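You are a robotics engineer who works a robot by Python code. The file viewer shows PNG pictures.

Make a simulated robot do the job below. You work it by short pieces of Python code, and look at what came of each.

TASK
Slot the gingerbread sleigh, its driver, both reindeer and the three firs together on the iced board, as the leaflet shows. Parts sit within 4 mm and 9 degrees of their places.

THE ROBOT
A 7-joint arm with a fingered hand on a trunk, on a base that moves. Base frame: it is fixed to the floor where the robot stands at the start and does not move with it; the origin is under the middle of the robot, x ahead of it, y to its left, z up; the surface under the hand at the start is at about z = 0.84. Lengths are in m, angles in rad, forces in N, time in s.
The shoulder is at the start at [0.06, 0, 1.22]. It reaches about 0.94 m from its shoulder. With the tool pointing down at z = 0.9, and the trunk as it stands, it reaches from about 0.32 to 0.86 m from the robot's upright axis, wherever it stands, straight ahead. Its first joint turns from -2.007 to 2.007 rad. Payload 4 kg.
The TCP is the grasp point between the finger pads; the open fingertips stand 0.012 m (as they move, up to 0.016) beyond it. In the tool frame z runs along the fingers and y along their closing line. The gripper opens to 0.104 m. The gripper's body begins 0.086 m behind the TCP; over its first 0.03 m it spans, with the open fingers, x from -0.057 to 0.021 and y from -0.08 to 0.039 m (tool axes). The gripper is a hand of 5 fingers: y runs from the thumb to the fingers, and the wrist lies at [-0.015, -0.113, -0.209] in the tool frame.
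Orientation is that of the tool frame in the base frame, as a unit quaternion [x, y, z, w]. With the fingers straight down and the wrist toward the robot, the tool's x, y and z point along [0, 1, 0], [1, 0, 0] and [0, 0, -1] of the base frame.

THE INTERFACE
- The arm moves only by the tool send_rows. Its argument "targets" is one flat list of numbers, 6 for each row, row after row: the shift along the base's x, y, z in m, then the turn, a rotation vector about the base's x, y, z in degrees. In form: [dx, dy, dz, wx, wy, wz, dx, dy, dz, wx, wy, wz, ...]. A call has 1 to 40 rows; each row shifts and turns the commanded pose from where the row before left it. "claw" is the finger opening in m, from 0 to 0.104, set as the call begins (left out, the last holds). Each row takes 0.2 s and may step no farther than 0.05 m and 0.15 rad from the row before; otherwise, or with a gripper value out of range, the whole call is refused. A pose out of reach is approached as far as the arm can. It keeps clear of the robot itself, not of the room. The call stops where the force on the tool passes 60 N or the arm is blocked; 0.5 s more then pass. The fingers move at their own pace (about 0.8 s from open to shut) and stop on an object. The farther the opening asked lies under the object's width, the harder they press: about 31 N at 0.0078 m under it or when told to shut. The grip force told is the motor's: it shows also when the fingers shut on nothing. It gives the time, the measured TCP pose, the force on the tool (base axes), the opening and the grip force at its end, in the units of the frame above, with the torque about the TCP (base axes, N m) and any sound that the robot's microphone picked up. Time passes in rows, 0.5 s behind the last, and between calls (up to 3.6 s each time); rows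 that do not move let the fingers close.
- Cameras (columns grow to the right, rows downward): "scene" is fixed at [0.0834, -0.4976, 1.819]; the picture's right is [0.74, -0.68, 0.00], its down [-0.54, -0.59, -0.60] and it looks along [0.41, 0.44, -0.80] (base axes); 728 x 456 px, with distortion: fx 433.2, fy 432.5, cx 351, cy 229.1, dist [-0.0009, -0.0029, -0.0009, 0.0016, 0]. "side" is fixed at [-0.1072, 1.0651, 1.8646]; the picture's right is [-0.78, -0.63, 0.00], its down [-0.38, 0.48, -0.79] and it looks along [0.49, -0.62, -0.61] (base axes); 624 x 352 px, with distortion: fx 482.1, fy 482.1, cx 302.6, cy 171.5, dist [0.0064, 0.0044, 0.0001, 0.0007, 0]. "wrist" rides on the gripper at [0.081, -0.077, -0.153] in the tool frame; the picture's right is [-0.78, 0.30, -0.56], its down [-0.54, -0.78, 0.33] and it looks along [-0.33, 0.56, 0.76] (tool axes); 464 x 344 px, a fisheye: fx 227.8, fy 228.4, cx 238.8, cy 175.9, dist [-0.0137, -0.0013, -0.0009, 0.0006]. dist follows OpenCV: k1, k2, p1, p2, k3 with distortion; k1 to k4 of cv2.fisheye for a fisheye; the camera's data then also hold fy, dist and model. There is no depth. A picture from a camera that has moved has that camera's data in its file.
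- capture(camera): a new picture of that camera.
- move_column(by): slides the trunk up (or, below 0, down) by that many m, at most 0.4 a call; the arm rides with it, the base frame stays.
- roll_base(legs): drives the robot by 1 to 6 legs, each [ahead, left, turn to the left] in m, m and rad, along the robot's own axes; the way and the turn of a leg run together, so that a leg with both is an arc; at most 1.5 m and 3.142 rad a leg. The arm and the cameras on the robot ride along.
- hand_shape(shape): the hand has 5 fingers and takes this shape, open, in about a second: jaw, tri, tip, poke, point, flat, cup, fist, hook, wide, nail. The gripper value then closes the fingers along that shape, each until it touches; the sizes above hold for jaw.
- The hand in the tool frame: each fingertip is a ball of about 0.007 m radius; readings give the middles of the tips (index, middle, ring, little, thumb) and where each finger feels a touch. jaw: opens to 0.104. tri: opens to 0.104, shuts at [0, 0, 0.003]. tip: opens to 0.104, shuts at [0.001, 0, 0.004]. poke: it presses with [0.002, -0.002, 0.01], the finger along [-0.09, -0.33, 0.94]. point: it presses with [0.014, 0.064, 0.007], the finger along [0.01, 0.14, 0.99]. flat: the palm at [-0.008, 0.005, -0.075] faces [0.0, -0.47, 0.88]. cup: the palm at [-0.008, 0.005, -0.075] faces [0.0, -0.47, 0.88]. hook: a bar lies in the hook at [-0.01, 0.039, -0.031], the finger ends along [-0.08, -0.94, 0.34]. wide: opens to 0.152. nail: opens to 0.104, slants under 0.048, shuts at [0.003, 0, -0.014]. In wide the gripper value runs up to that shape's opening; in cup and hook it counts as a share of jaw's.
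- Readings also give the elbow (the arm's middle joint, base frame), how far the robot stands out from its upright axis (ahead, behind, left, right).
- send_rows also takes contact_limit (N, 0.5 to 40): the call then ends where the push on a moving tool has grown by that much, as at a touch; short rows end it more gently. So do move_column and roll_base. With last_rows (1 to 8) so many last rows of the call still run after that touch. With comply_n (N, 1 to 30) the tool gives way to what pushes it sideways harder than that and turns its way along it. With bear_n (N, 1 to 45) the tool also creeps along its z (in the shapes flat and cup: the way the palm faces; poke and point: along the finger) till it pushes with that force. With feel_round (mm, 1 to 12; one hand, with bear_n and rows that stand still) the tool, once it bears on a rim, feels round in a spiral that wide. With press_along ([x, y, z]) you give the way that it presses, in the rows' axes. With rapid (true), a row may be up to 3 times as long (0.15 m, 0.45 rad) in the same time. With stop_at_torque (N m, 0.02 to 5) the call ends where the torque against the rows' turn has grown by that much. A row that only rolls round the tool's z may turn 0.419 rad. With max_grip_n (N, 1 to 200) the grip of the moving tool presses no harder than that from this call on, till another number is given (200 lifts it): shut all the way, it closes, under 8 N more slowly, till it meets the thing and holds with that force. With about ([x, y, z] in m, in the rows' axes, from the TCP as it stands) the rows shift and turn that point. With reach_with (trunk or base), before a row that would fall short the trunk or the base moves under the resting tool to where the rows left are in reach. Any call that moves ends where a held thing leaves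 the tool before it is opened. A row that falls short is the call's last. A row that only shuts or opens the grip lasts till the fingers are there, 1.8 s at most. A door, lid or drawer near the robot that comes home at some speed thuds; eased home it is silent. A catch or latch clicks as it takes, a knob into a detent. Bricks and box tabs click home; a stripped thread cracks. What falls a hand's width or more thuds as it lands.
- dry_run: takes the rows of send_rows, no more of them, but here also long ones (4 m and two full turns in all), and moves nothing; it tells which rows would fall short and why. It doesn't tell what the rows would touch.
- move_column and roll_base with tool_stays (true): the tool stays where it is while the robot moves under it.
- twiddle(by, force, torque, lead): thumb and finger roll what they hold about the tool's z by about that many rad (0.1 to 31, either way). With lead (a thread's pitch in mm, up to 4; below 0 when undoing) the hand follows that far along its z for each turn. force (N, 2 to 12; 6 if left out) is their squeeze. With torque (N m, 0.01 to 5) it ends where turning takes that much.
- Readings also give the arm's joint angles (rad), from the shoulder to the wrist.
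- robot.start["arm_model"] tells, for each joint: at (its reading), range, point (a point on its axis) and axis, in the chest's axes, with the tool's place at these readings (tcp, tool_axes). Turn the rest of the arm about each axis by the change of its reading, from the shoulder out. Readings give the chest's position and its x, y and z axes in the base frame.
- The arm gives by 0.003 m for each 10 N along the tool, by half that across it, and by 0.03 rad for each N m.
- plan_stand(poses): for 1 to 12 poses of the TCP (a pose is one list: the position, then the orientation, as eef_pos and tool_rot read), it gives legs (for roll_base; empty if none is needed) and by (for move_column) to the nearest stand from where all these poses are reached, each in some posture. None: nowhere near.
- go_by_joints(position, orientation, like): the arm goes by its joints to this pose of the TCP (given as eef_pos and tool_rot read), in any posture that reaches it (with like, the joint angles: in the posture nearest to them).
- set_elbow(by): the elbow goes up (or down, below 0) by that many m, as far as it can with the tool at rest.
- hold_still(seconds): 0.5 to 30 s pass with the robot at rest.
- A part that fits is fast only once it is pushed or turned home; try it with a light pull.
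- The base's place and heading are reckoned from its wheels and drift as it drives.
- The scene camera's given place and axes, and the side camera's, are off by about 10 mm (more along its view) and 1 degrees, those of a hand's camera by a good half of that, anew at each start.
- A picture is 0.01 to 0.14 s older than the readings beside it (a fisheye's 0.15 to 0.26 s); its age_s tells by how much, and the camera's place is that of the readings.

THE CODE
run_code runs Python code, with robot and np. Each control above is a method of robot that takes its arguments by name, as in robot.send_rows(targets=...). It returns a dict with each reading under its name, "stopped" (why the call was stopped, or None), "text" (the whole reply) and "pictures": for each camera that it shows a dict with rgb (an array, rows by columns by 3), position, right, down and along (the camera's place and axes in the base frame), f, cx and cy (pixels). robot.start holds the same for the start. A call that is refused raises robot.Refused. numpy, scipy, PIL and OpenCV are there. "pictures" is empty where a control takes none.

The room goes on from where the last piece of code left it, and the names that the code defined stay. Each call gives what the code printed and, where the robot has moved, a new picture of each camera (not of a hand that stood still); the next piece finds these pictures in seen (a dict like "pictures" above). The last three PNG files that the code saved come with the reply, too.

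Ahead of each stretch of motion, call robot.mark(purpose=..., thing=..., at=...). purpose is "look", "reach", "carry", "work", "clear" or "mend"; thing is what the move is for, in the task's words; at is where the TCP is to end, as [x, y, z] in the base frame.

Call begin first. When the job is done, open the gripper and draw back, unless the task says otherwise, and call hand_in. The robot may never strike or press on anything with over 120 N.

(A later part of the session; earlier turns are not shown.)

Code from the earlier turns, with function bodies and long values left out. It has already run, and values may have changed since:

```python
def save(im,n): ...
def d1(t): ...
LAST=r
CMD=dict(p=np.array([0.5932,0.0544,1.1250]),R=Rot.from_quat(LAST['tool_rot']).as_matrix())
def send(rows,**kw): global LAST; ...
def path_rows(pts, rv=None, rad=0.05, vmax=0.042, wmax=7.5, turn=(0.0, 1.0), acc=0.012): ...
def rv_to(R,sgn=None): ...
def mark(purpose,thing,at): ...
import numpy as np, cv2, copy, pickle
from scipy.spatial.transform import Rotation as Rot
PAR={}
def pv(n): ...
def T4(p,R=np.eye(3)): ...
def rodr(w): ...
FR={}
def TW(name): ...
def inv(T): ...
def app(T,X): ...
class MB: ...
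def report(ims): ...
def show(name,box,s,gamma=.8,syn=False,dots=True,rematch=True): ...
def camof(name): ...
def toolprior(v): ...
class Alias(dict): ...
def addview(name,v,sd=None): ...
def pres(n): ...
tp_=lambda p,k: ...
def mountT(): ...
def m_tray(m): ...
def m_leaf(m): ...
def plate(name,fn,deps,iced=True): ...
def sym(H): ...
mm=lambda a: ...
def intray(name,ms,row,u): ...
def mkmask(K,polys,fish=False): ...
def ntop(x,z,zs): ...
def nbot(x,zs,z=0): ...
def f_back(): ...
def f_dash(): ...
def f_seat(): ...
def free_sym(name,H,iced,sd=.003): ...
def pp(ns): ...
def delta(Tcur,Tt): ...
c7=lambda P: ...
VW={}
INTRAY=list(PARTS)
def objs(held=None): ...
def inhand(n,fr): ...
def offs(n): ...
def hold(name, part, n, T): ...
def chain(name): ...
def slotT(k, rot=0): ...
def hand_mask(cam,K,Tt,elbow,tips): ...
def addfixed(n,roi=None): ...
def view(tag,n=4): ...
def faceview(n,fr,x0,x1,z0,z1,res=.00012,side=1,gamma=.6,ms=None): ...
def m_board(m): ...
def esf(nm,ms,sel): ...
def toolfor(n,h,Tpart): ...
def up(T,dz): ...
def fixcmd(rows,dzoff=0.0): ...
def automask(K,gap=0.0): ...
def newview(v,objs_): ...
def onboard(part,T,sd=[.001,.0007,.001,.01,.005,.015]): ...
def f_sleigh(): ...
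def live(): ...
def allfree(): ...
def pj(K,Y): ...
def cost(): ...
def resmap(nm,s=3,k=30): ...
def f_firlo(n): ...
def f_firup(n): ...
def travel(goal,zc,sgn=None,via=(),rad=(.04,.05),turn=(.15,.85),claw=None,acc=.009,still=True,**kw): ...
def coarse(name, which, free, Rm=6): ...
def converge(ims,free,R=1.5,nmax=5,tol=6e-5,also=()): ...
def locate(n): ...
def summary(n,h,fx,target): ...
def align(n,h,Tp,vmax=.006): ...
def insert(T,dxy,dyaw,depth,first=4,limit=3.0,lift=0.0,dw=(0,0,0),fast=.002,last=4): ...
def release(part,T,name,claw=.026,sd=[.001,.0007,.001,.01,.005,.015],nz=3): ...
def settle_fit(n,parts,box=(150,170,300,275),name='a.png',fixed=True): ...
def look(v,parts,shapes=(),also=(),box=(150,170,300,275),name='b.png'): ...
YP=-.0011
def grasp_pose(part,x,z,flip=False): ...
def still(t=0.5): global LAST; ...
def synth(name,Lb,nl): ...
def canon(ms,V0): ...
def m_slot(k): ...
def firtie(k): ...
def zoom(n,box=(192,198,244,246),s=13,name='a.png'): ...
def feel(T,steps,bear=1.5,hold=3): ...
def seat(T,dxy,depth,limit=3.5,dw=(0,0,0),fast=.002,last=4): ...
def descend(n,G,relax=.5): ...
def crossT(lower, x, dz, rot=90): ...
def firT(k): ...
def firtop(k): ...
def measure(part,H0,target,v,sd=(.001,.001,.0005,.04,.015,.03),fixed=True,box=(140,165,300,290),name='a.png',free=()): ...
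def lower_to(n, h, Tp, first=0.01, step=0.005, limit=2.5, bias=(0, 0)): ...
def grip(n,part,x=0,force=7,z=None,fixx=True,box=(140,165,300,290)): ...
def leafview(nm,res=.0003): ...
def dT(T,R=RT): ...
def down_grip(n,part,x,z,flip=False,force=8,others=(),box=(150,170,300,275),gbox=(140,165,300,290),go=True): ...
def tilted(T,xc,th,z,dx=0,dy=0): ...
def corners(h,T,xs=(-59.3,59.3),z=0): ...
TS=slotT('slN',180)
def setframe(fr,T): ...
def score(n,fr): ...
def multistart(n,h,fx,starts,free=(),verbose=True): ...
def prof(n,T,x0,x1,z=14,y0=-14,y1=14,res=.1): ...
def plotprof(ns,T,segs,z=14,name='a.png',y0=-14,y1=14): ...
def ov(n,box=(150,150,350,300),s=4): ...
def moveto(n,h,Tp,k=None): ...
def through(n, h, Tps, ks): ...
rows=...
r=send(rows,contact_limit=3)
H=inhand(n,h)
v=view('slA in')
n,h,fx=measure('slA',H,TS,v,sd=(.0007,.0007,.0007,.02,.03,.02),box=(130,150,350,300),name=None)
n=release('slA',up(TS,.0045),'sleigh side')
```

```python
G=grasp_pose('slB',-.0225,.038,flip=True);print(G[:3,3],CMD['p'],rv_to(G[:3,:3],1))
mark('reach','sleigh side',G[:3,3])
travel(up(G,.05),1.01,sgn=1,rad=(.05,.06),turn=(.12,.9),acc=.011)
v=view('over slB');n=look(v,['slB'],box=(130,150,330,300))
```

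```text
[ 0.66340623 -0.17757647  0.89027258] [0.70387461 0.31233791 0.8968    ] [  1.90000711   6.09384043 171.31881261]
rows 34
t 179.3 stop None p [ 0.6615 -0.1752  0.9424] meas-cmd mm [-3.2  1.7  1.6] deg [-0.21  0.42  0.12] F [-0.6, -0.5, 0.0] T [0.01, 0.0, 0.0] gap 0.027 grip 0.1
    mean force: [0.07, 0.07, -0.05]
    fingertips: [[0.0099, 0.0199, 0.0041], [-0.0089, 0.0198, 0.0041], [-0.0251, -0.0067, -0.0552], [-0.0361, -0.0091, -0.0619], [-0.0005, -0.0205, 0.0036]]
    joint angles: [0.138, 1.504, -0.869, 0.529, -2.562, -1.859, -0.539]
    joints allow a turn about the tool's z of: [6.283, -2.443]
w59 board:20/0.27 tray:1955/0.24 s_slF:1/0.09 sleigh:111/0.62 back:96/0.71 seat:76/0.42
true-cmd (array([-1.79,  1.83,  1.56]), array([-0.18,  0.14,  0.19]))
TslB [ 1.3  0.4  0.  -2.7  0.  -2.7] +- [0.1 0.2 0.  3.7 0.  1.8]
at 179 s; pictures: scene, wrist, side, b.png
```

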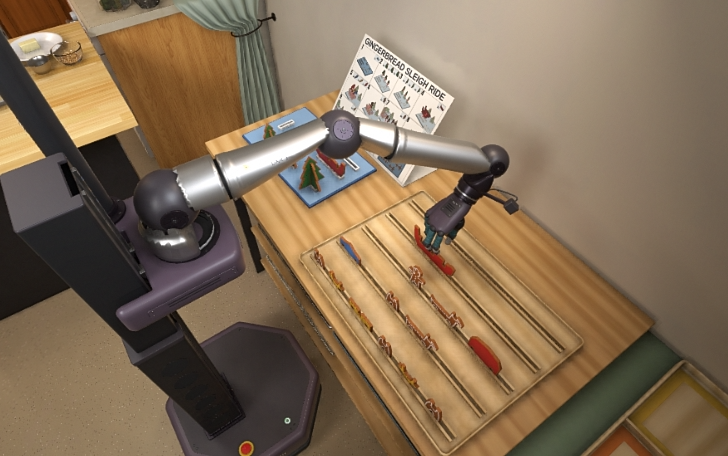

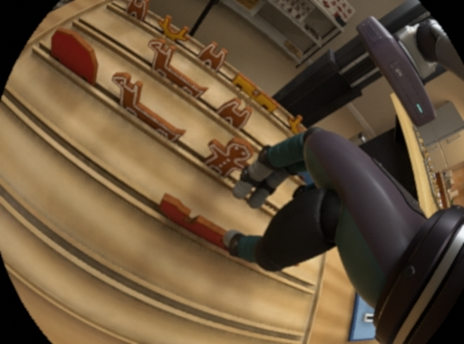

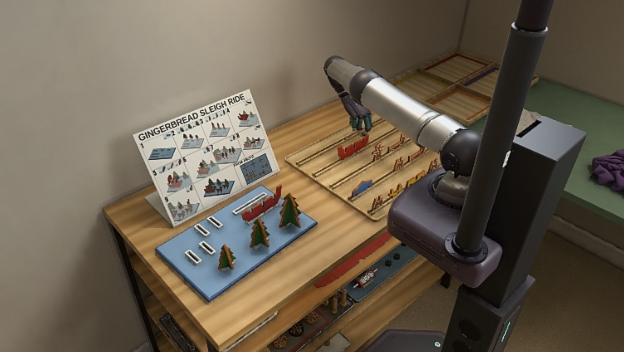

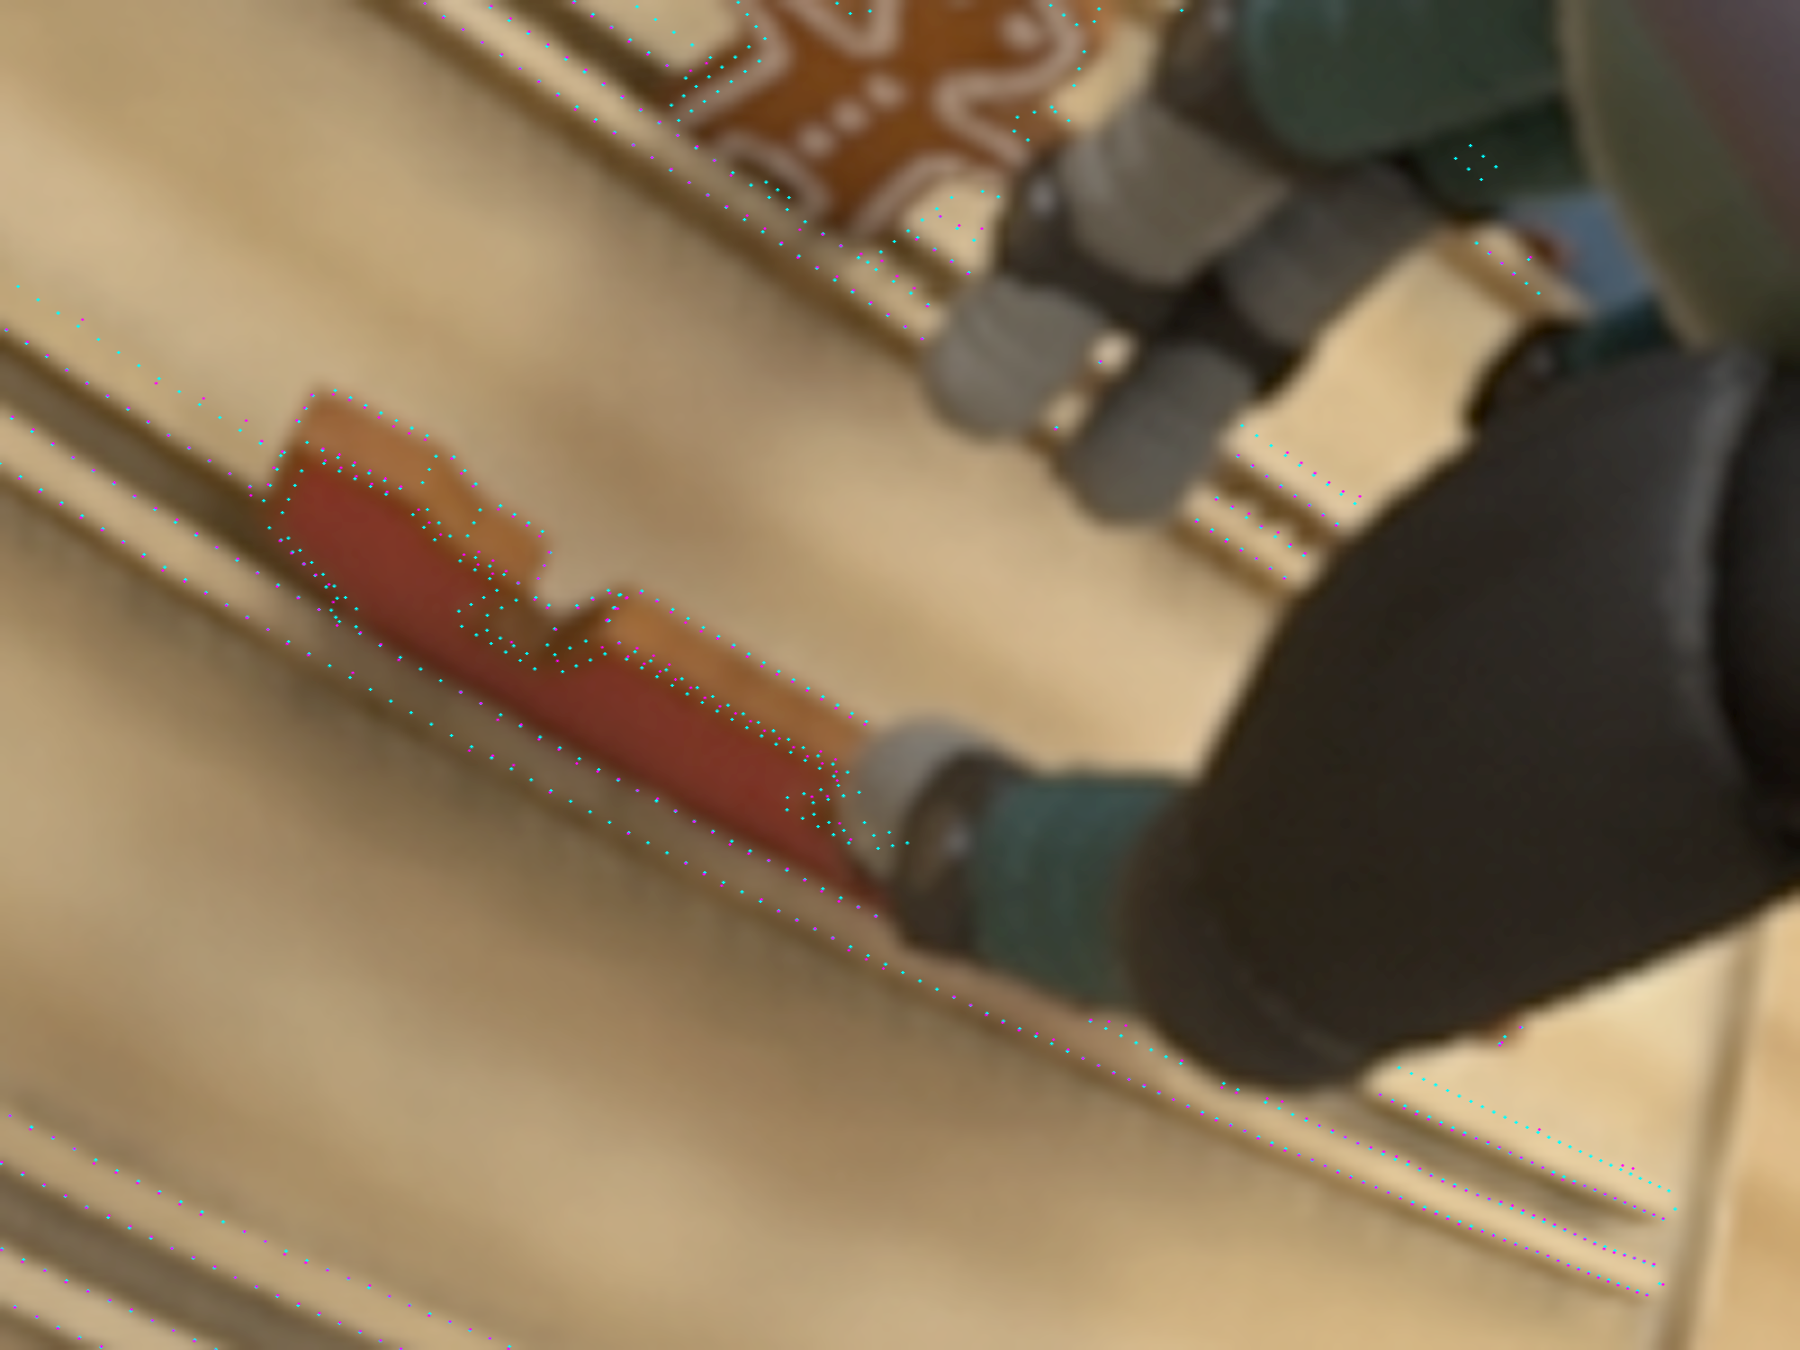

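```python
G=grasp_pose('slB',-.0225,.038,flip=True);TF=slotT('slF',180)
Hp=inhand('w53','Hh28w53');goal=tilted(TF,-59.3,-3,14+14,1.5)@inv(Hp)
keep=(CMD['p'].copy(),CMD['R'].copy())
r1=np.r_[G[:3,3]-CMD['p'],0,0,0]
CMD['p']=G[:3,3].copy();g=goal[:3,3]
rows=path_rows([np.r_[CMD['p'][:2],1.0],np.r_[g[:2],1.0],g],rv_to(goal[:3,:3],-1),rad=[.05,.05],acc=.009,turn=(.13,.85));CMD['p']=keep[0]
print(len(rows));print(robot.dry_run(targets=[float(x) for x in np.vstack([r1,rows]).ravel()])['text'][:900])
print(LAST['text'])
for j in robot.start['arm_model']['joints'] if isinstance(robot.start['arm_model'],dict) and 'joints' in robot.start['arm_model'] else [robot.start['arm_model']]: print(j)
```

```text
37
every row is in reach
fingertips at the last pose, as now bent (base frame): [[0.782, 0.316, 0.919], [0.782, 0.298, 0.921], [0.756, 0.289, 0.982], [0.754, 0.279, 0.99], [0.741, 0.308, 0.922]]
clock: 179.3
eef_pos: [0.6615, -0.1752, 0.9424]
tool_rot: [-0.651, 0.759, 0.001, -0.004]
ft_force: [-0.6, -0.5, 0.0]
mean force: [0.07, 0.07, -0.05]
ft_torque: [0.01, 0.0, 0.0]
finger_gap: 0.027
grip_force: 0.1
shape: tri
fingertips: [[0.0099, 0.0199, 0.0041], [-0.0089, 0.0198, 0.0041], [-0.0251, -0.0067, -0.0552], [-0.0361, -0.0091, -0.0619], [-0.0005, -0.0205, 0.0036]]
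joint angles: [0.138, 1.504, -0.869, 0.529, -2.562, -1.859, -0.539]
elbow: [0.5173, 0.0381, 1.2464]
joints allow a turn about the tool's z of: [6.283, -2.443]
trunk travel left (down, up): [-0.801, 0.189]
robot x, y, heading: [0.1196, 0.1413, -0.138]
stands out: [0.762, 0.276, 0.276, 0.277]
chest position: [0.1222, 0.1422, 1.2229]
chest axes: [[0.9902, -0.1399, -0.0023], [0.1399, 0.9902, 0.0], [0.0023, -0.0003, 1.0]]
{'at': [0.47438, 0.14015, 0.38467, 2.1656, 0.06999, 0.20403, -0.17453], 'range': [[-1.95477, 1.95477], [-0.31416, 2.70526], [-2.56563, 2.56563], [0.03491, 2.6529], [-2.86234, 2.86234], [-2.00713, 2.00713], [-3.00197, 3.00197]], 'point': [[0.059, -0.0006, -0.0998], [0.0589, -0.0006, 0.0002], [0.0719, -0.0074, 0.1041], [0.1021, -0.0231, 0.3468], [0.186, -0.027, 0.2727], [0.3643, -0.0352, 0.1153], [0.4065, -0.0352, 0.0594]], 'axis': [[0.0009, 0.0005, -1.0], [0.4567, 0.8896, 0.0008], [0.1234, -0.0643, 0.9903], [0.0928, 0.9943, 0.053], [0.7492, -0.0347, -0.6614], [0.1385, 0.9848, 0.1052], [0.6025, 0.0006, -0.7981]], 'slides': [False, False, False, False, False, False, False], 'tcp': [0.478, -0.0201, -0.0939], 'tool_axes': [[-0.0002, 1.0, 0.0006], [1.0, 0.0002, 0.0009], [0.0009, 0.0006, -1.0]]}
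at 179 s; pictures: scene, wrist, side
```

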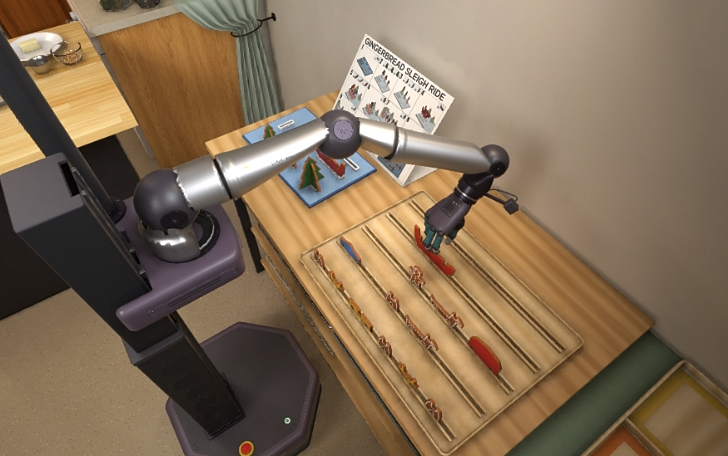

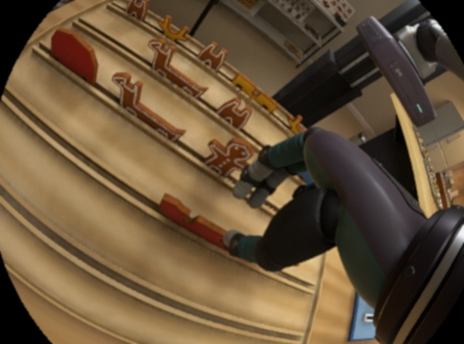

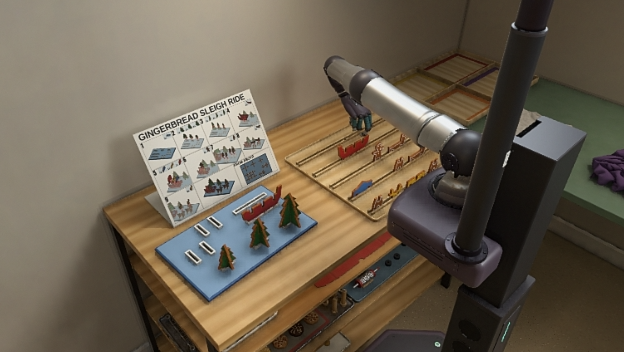

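```python
n,h,fx=down_grip(n,'slB',-.0225,.038,flip=True,force=12,gbox=(130,150,350,300))
```

```text
down [  0.4  -1.2 -52.1] [ 0.18 -0.14 -0.27]
t 180.6 stop None p [ 0.6633 -0.1774  0.8901] meas-cmd mm [-1.8  0.6  1.4] deg [-0.1   0.21  0.47] F [-0.2, 0.4, -1.3] T [-0.04, 0.01, -0.01] gap 0.027 grip 0.0
    mean force: [-0.13, 0.13, -0.44]
    fingertips: [[0.0099, 0.0199, 0.0041], [-0.0089, 0.0198, 0.0041], [-0.0251, -0.0067, -0.0552], [-0.0361, -0.0091, -0.0619], [-0.0005, -0.0205, 0.0036]]
    joint angles: [0.175, 1.606, -0.857, 0.442, -2.531, -1.824, -0.501]
    joints allow a turn about the tool's z of: [6.283, -2.443]
w60 tray:1727/0.26 sleigh:143/0.32 back:54/0.59 seat:94/0.42
true-cmd (array([-2.53,  3.  ,  3.42]), array([0.  , 0.06, 0.45]))
TslB [1.4 0.4 0.  0.3 0.  1.7] +- [0.1 0.2 0.  3.5 0.  0.8]
grip point in tool [ 2.3 -2.5  5.5] [0.05 0.17 0.01]
shift [ 1.  -2.4 -1.9]
t 182.4 stop None p [ 0.6638 -0.1808  0.8885] meas-cmd mm [-2.3 -0.3  1.6] deg [-0.1   0.21  0.47] F [-0.2, 0.7, 0.0] T [-0.01, -0.01, -0.01] gap 0.0037 grip 12.3
    mean force: [-0.09, 0.03, 0.19]
    fingertips: [[0.0078, 0.0092, 0.0041], [-0.0081, 0.0094, 0.004], [-0.0247, -0.0067, -0.0599], [-0.037, -0.0074, -0.066], [-0.0006, -0.0086, 0.0026]]
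    touch: [[0.0083, 0.004, 0.0044], [-0.0076, 0.004, 0.0028], -, -, [-0.0003, -0.0028, 0.0034]]
    joint angles: [0.195, 1.625, -0.855, 0.391, -2.529, -1.84, -0.487]
    joints allow a turn about the tool's z of: [0.349, -2.443]
w61 tray:1709/0.26 back:46/0.57 seat:94/0.40 sleigh:72/0.37
held (array([-22.56,  -2.88,  41.75]), array([-0.65,  0.78, -0.05])) +- [ 0.3  0.6  0.4 11.3  5.   2.9]
tips in part [[-30.9, 12.5, 37.1], [-15.0, 12.7, 37.4], [-22.5, -5.3, 38.9]]
true-cmd (array([-1.45,  2.2 ,  1.66]), array([0.01, 0.  , 0.45]))
at 182 s; pictures: scene, wrist, side, a.png
```

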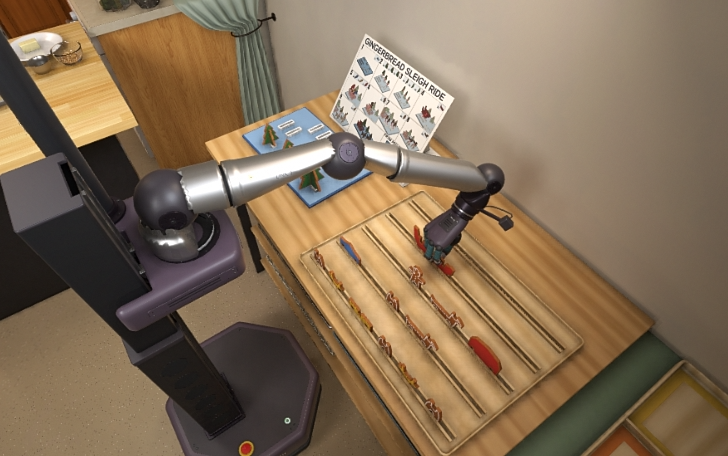

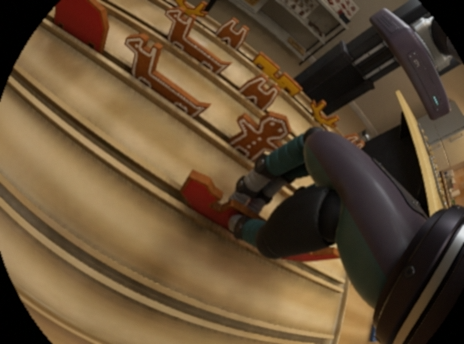

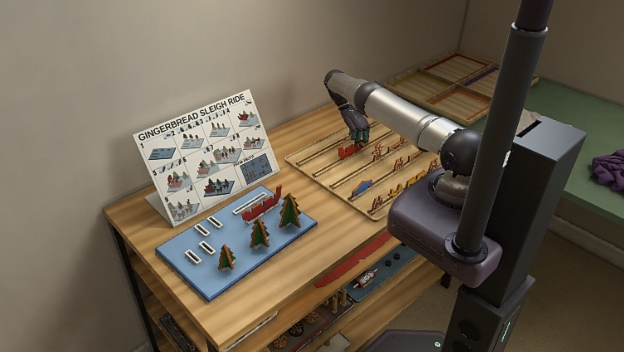

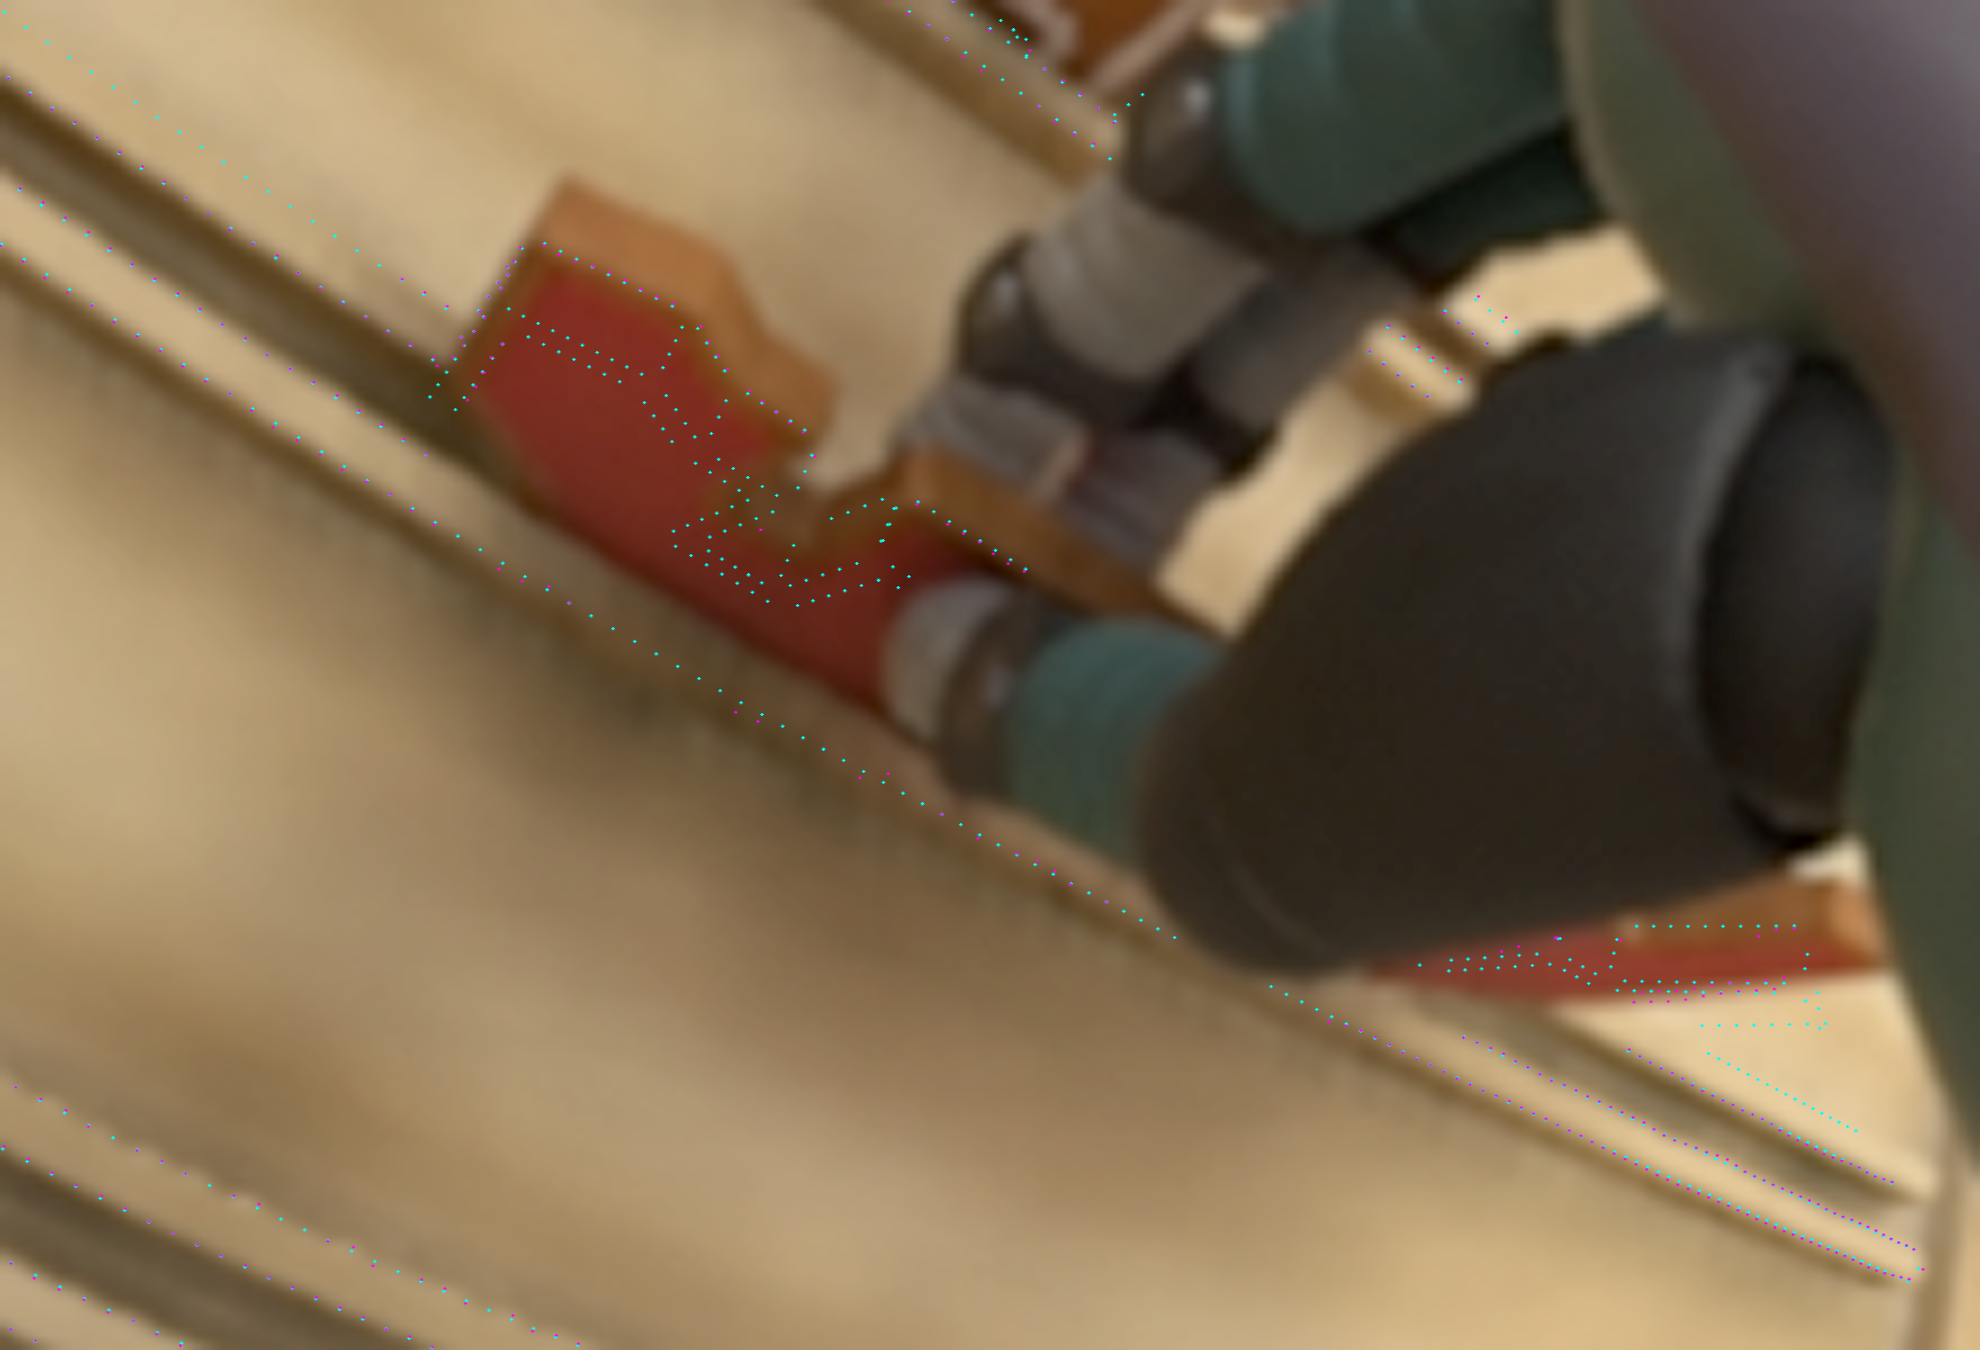

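```python
def pinch_y(tips): return ((tips[0,1]+tips[1,1])/2+tips[4,1])/2
def lean_to(H,tips,zp=.005):
    # lean the part about its foot until its middle plane passes through the pinch
    q=app(inv(H),[0,pinch_y(tips),.0036]);a=-np.arctan2(q[1],q[2]-zp)
    return H@T4([0,0,zp],rodr(np.array([a,0,0])))@T4([0,0,-zp])
H0=lean_to(FR[h][1],VW[n]['tips']);print(dT(FR[h][1]),dT(H0))
setframe(h,H0);PAR[h]['mu'][:]=pv(h);PAR[h]['sd'][:]=[.001,.001,.001,.04,.02,.03]
multistart(n,h,[],[(0,0,0),(-2,0,0),(2,0,0)]);summary(n,h,[],None);save(show(n,(130,150,350,300),7,gamma=.7,rematch=False),'a.png')
def grip(n,part,x=0,force=7,z=None,fixx=True,box=(140,165,300,290)):
    H=inhand(n,'T'+part);q=app(H,[x,0,H[2,3]-.0036]);R=TW('t'+n)[:3,:3]
    dz=0 if z is None else (app(H,[x,0,z])[2]-.0036)
    d=R@np.array([q[0] if fixx else 0,q[1]-YP,dz]);print('shift',(d*1e3).round(1))
    if np.linalg.norm(d)<.0006: d*=0
    send([np.r_[d,0,0,0]]+[np.zeros(6)]*(5 if d.any() else 0),claw=0.0,max_grip_n=force)
    if LAST['grip_force']<force*.6: send(np.zeros((2,6)))
    INTRAY.remove(part);v=view('closed '+part);H0=lean_to(T4(-R.T@d)@H,v['tips'])
    return measure(part,H0,None,v,sd=(.0007,.001,.0006,.05,.012,.02),fixed=False,box=box)
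```

```text
(array([-22.38,  -1.14,  41.67]), array([0.05, 0.17, 0.01])) (array([-22.38,  -1.36,  41.66]), array([2.57, 0.17, 0.01]))
(0, 0, 0) 97.0 (array([-22.65,  -0.71,  39.95]), array([ 2.92,  0.79, -0.08]))
(-2, 0, 0) 99.8 (array([-22.58,  -0.76,  40.08]), array([ 2.98,  0.88, -0.06]))
(2, 0, 0) 97.6 (array([-22.74,  -0.57,  40.06]), array([ 2.83,  0.74, -0.05]))
w61 tray:1716/0.26 back:49/0.58 seat:93/0.38 sleigh:110/0.17
held (array([-22.81,  -0.8 ,  40.31]), array([3.22, 0.75, 0.01])) +- [0.3 0.4 0.5 7.7 4.7 2.1]
tips in part [[-31.1, 8.0, 36.3], [-15.2, 8.1, 36.6], [-22.7, -9.9, 36.9]]
true-cmd (array([-1.45,  2.2 ,  1.66]), array([0.  , 0.01, 0.45]))
at 182 s; pictures: a.png
```

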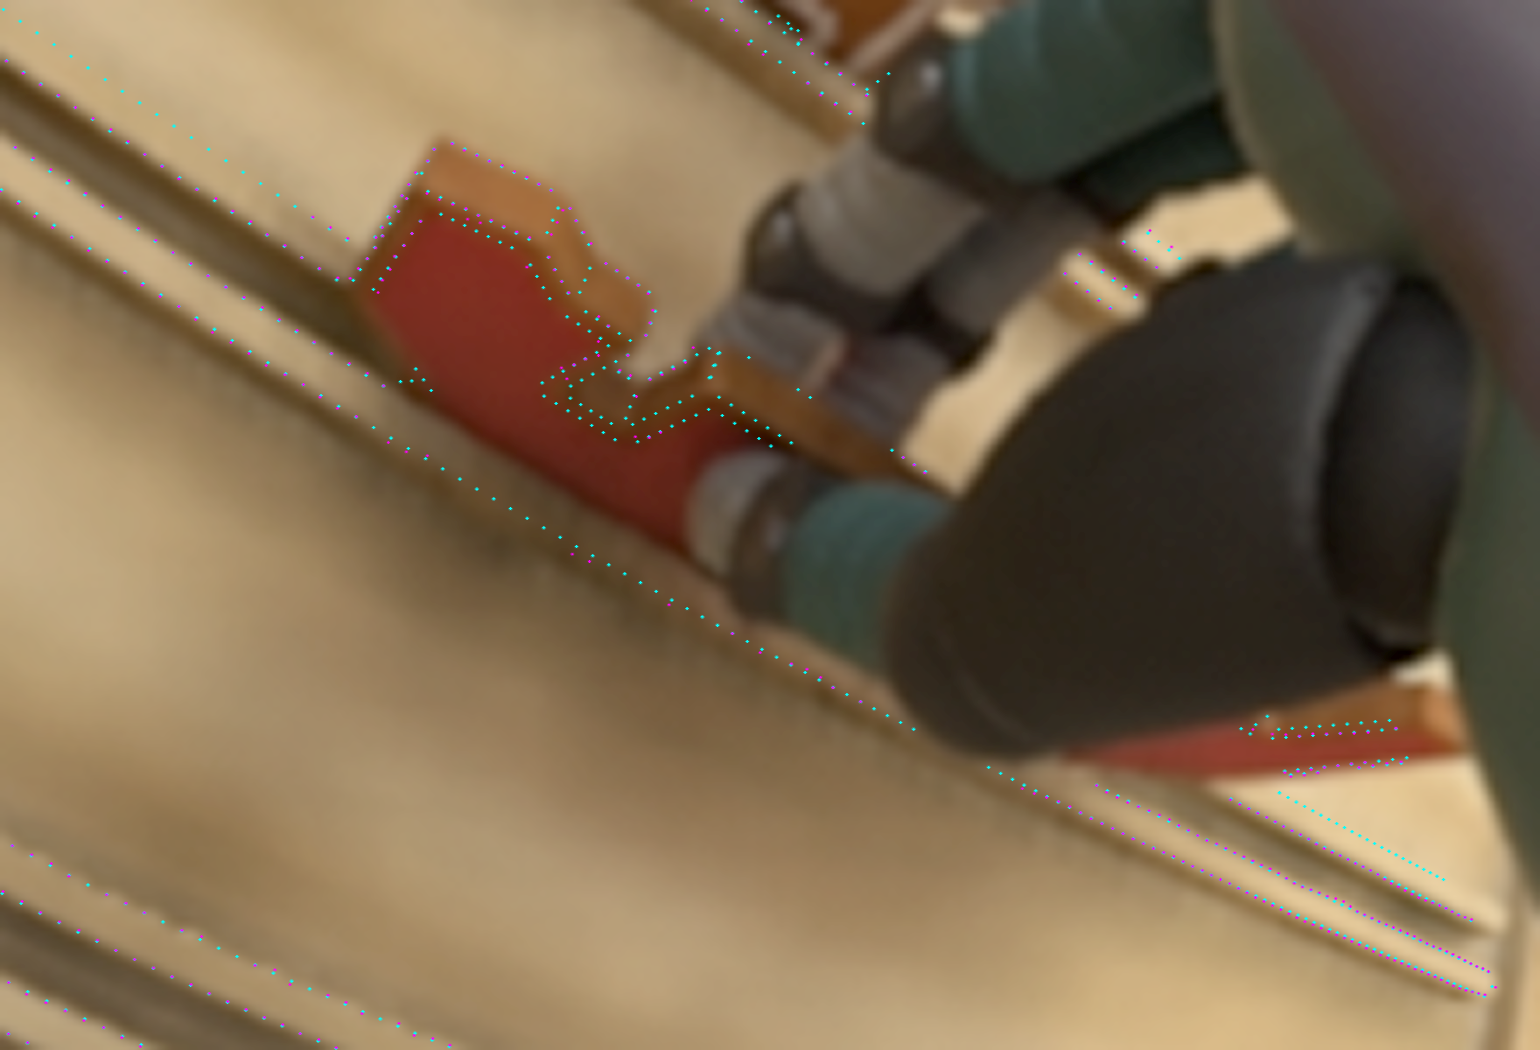

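```python
Hg=inhand(n,h);c=T4([0,0,.0036]);Hexp=c@T4([0,0,0],Rot.from_rotvec(np.radians([-2,2,1.5])).as_matrix())@inv(c)@Hg
goal=tilted(TF,-59.3,-3.5,14+14,1.5)@inv(Hexp);print(goal[:3,3],rv_to(goal[:3,:3],-1))
mark('carry','sleigh side',(up(TF,.005)@inv(Hg))[:3,3])
travel(goal,1.0,sgn=-1,rad=(.05,.05),turn=(.13,.86),acc=.009)
v=view('slB hover');n,h,fx=measure('slB',Hexp,TF,v,sd=(.0015,.0015,.001,.05,.04,.06),free=['slA'],name=None)
multistart(n,h,fx,[(0,0,0),(0,0,2.5),(0,0,-2.5),(-3,0,0),(3,0,0)],free=['BslA'])
summary(n,h,fx,TF);corners(h,TF);save(show(n,(130,150,350,300),8,gamma=.7,rematch=False),'a.png')
```

```text
[0.75883275 0.31030224 0.92196557] [   0.73779342   -9.37825881 -174.32384276]
rows 37
t 191.1 stop None p [0.7587 0.3104 0.9239] meas-cmd mm [-1.4 -0.6  1.4] deg [ 0.04 -0.17  0.57] F [0.2, 0.5, -0.8] T [-0.02, 0.03, -0.01] gap 0.0029 grip 11.7
    mean force: [-0.25, -0.07, -0.37]
    fingertips: [[0.009, 0.0086, 0.0033], [-0.0081, 0.0094, 0.004], [-0.0248, -0.004, -0.0653], [-0.0364, -0.0057, -0.0701], [-0.0006, -0.0086, 0.0026]]
    touch: [[0.0094, 0.0041, 0.0036], [-0.0082, 0.0036, 0.0032], -, -, [0.0005, -0.003, 0.003]]
    joint angles: [-1.115, 1.243, -0.901, 1.531, -1.759, -0.293, 2.648]
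    joints allow a turn about the tool's z of: [0.0, 0.0]
w62 board:113/0.66 tray:79/0.17 leaf:196/0.29 s_firM:22/1.05 s_slN:112/0.37 s_slF:92/0.17 s_dAh:126/0.21 s_dAf:123/0.15 s_dBh:117/0.13 s_dBf:16/0.11 firMlo:12/0.44 firLup:7/1.47 firMup:54/0.68 sleigh:278/0.36 sleigh:151/0.33
w62scene sleigh:28/0.31
w62side sleigh:30/0.24
held (array([-22.2 ,  -0.2 ,  41.07]), array([ 2.14,  1.47, -0.16])) +- [0.2 0.2 0.3 3.3 3.7 1.6]
tips in part [[-32.1, 7.5, 37.3], [-15.0, 8.3, 37.0], [-22.6, -9.8, 37.6]]
PART IN TARGET (array([ 1.55, -0.55, 34.04]), array([-0.76, -4.78,  2.21]))
true-cmd (array([-2.16, -0.16,  1.85]), array([ 0.06, -0.21,  0.69]))
BslA [-0.1  0.3  1.8  7.2  9.4 -6.9] +- [0.2 0.1 0.2 2.7 2.7 0.7]
(0, 0, 0) 112.2 (array([-22.22,  -0.15,  40.86]), array([ 1.96,  1.35, -0.14]))
(0, 0, 2.5) 120.7 (array([-22.13,  -0.17,  41.  ]), array([ 2.08,  1.51, -0.16]))
(0, 0, -2.5) 72.5 (array([-22.16,   0.37,  41.9 ]), array([ 4.86,  1.75, -2.61]))
(-3, 0, 0) 112.5 (array([-22.22,  -0.16,  40.86]), array([ 1.99,  1.35, -0.14]))
(3, 0, 0) 118.5 (array([-22.28,  -0.13,  41.04]), array([ 2.04,  1.35, -0.15]))
w62 board:115/0.65 tray:79/0.17 leaf:195/0.28 s_firM:21/1.04 s_slN:110/0.38 s_slF:92/0.17 s_dAh:126/0.22 s_dAf:123/0.15 s_dBh:117/0.13 s_dBf:16/0.12 firMlo:13/0.45 firLup:7/1.41 firMup:56/0.64 sleigh:282/0.34 sleigh:151/0.37
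w62scene sleigh:28/0.33
w62side sleigh:31/0.26
held (array([-22.23,  -0.16,  40.98]), array([ 2.06,  1.4 , -0.16])) +- [0.2 0.2 0.3 3.3 3.7 1.6]
tips in part [[-32.1, 7.5, 37.2], [-15.0, 8.3, 36.9], [-22.6, -9.7, 37.5]]
PART IN TARGET (array([ 1.57, -0.51, 34.15]), array([-0.69, -4.85,  2.22]))
true-cmd (array([-2.15, -0.16,  1.87]), array([ 0.06, -0.2 ,  0.69]))
corners in target [[-57.47, -2.83, 29.15], [60.61, 1.82, 39.15]]
at 191 s; pictures: scene, wrist, side, a.png
```

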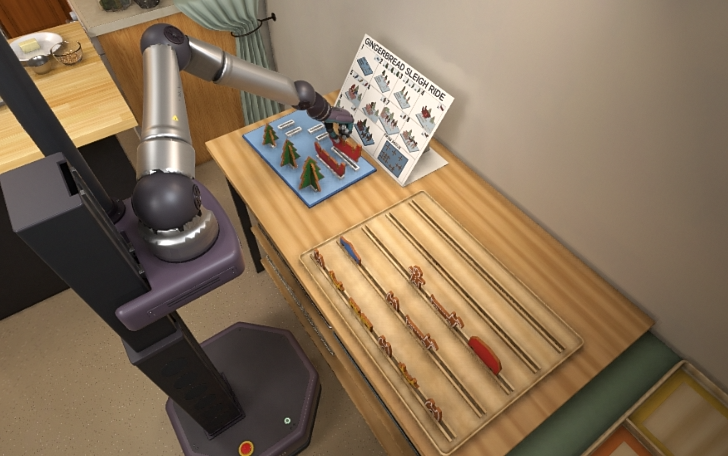

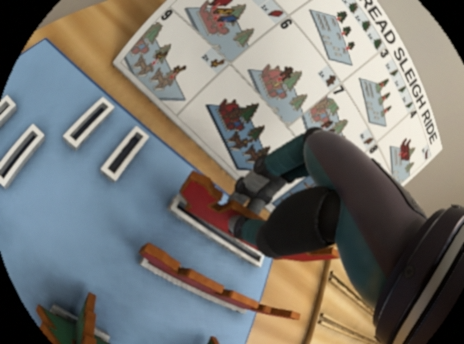

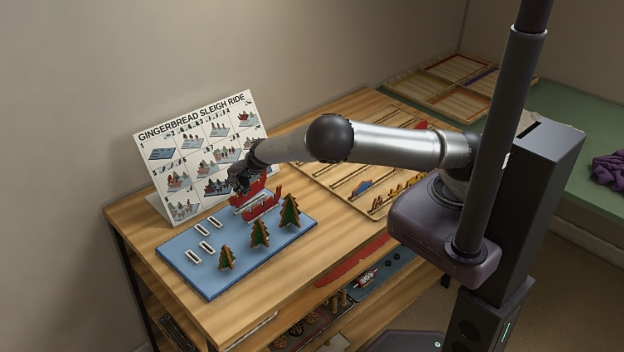

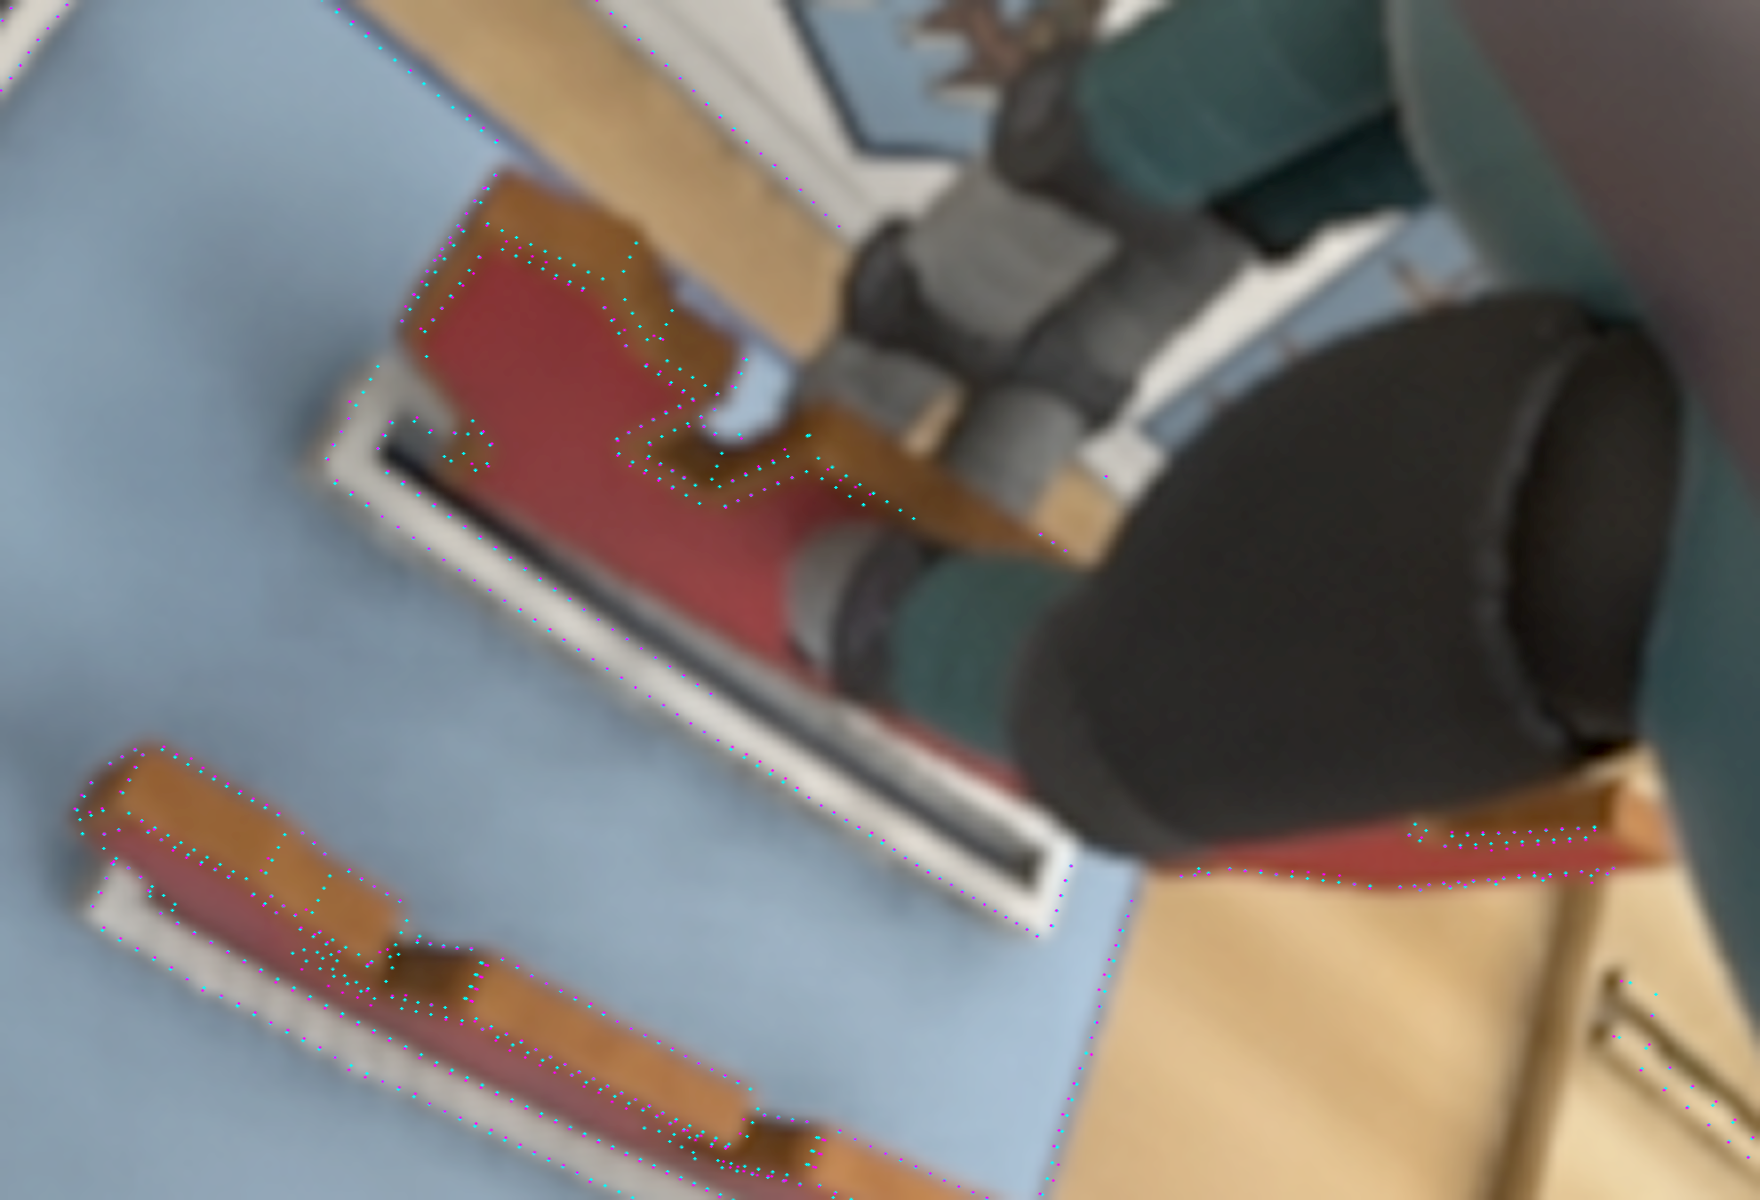

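```python
rows=through(n,h,[tilted(TF,-59.3,-4.5,18.5,1.8,.9),tilted(TF,-59.3,-4.5,10,1.8,.9),tilted(TF,-59.3,0,9,0,.4),tilted(TF,-59.3,0,4,0,.4)],[3,4,4,3])
print(robot.dry_run(targets=[float(x) for x in np.array(rows).ravel()])['text'][:400])
for w in ([0,0,0,0,0,10],[0,0,0,0,0,-10],[0,0,0,0,0,60],[0,0,.1,0,0,0]):
    print(w,d1(robot.dry_run(targets=[float(x) for x in w])['text'])[:300])
print(LAST['elbow'],LAST['text'][-420:])
```

```text
leg [  1.86  -0.39 -10.86] [ 0.28 -0.8  -2.19]
  leg [-0.    0.01 -8.5 ] [0. 0. 0.]
  leg [-0.63 -1.43 -3.71] [ 4.48 -0.41 -0.  ]
  leg [-0.  0. -5.] [0. 0. 0.]
every row is in reach
fingertips at the last pose, as now bent (base frame): [[0.77, 0.317, 0.892], [0.768, 0.3, 0.893], [0.752, 0.286, 0.961], [0.748, 0.274, 0.967], [0.752, 0.31, 0.893]]
[0, 0, 0, 0, 0, 10] every row is in reach
[0, 0, 0, 0, 0, -10] every row is in reach
[0, 0, 0, 0, 0, 60] every row is in reach
[0, 0, 0.1, 0, 0, 0] every row is in reach
[0.3671, 0.4062, 1.3317] ]
joint angles: [-1.115, 1.243, -0.901, 1.531, -1.759, -0.293, 2.648]
elbow: [0.3671, 0.4062, 1.3317]
joints allow a turn about the tool's z of: [0.0, 0.0]
trunk travel left (down, up): [-0.801, 0.189]
robot x, y, heading: [0.1196, 0.1413, -0.138]
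stands out: [0.659, 0.276, 0.373, 0.276]
chest position: [0.1229, 0.1442, 1.2217]
chest axes: [[0.9902, -0.1399, -0.0015], [0.1399, 0.9902, -0.0021], [0.0018, 0.0018, 1.0]]
at 191 s; pictures: scene, wrist, side
```

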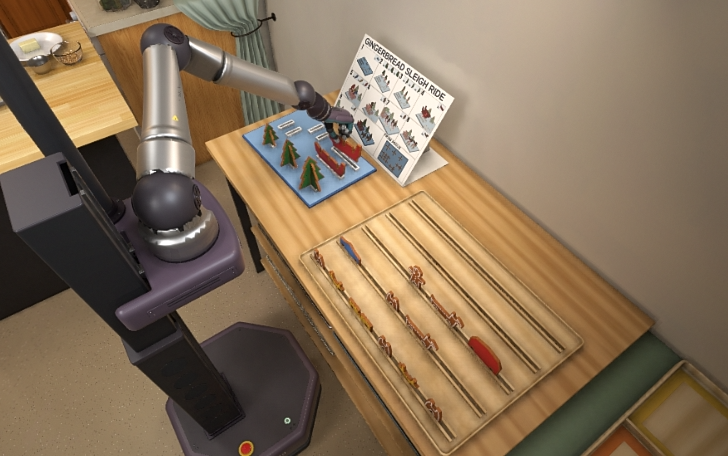

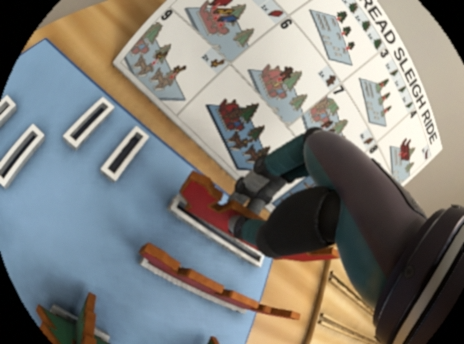

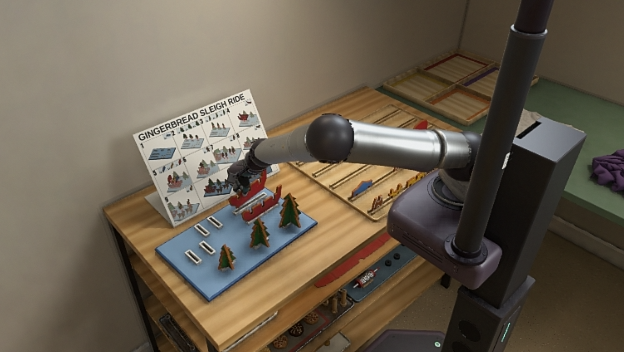

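```python
lower_to(n,h,tilted(TF,-59.3,-4.5,18.5,1.8,.7),first=.0105,step=.004,limit=3)
H=inhand(n,h);v=view('slB low');n,h,fx=measure('slB',H,TF,v,sd=(.0005,.0005,.0005,.015,.02,.02),free=['slA'],name=None);corners(h,TF)
zoom(n,box=(160,165,280,275),s=7);plotprof(['w62',n],TF,[(-54,-44),(-30,-10),(25,42)],y1=8,name='b.png')
```

```text
move [  1.66  -0.37 -10.86] [ 0.28 -0.8  -2.19]
t 192.2 stop None p [0.7594 0.3091 0.9136] meas-cmd mm [-2.4 -1.5  2. ] deg [-0.02 -0.22  0.61] F [0.0, 0.3, -0.4] T [0.0, -0.02, -0.03] gap 0.0029 grip 11.3
    mean force: [0.02, -0.19, -0.17]
    fingertips: [[0.009, 0.0086, 0.0033], [-0.0081, 0.0094, 0.004], [-0.0248, -0.004, -0.0653], [-0.0364, -0.0057, -0.0701], [-0.0006, -0.0086, 0.0026]]
    touch: [[0.0091, 0.0047, 0.0042], [-0.0076, 0.0043, 0.0026], -, -, [0.001, -0.0032, 0.003]]
    joint angles: [-1.124, 1.281, -0.909, 1.52, -1.752, -0.279, 2.707]
    joints allow a turn about the tool's z of: [0.0, 0.0]
w63 board:121/0.78 tray:44/0.15 leaf:182/0.24 s_firM:13/0.76 s_slN:111/0.36 s_slF:90/0.26 s_dAh:132/0.16 s_dAf:131/0.17 s_dBh:91/0.14 firMlo:2/0.73 firLup:2/1.53 firMup:50/0.47 sleigh:288/0.38 sleigh:157/0.28
w63scene sleigh:26/0.43
w63side sleigh:27/0.33
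held (array([-22.16,  -0.28,  40.86]), array([ 2.07,  1.48, -0.23])) +- [0.2 0.2 0.3 3.2 3.7 1.5]
tips in part [[-32.1, 7.7, 37.0], [-15.0, 8.4, 36.8], [-22.6, -9.6, 37.4]]
PART IN TARGET (array([ 3.28,  1.12, 23.17]), array([ 0.04, -4.39, -0.01]))
true-cmd (array([-1.75, -1.97,  1.78]), array([ 0.07, -0.27,  0.6 ]))
BslA [-0.4  0.4  1.6  7.4 13.6 -6.1] +- [0.2 0.1 0.2 2.6 2.6 0.7]
corners in target [[-55.85, 1.14, 18.63], [62.41, 1.1, 27.7]]
at 192 s; pictures: scene, wrist, side, a.png, b.png
```

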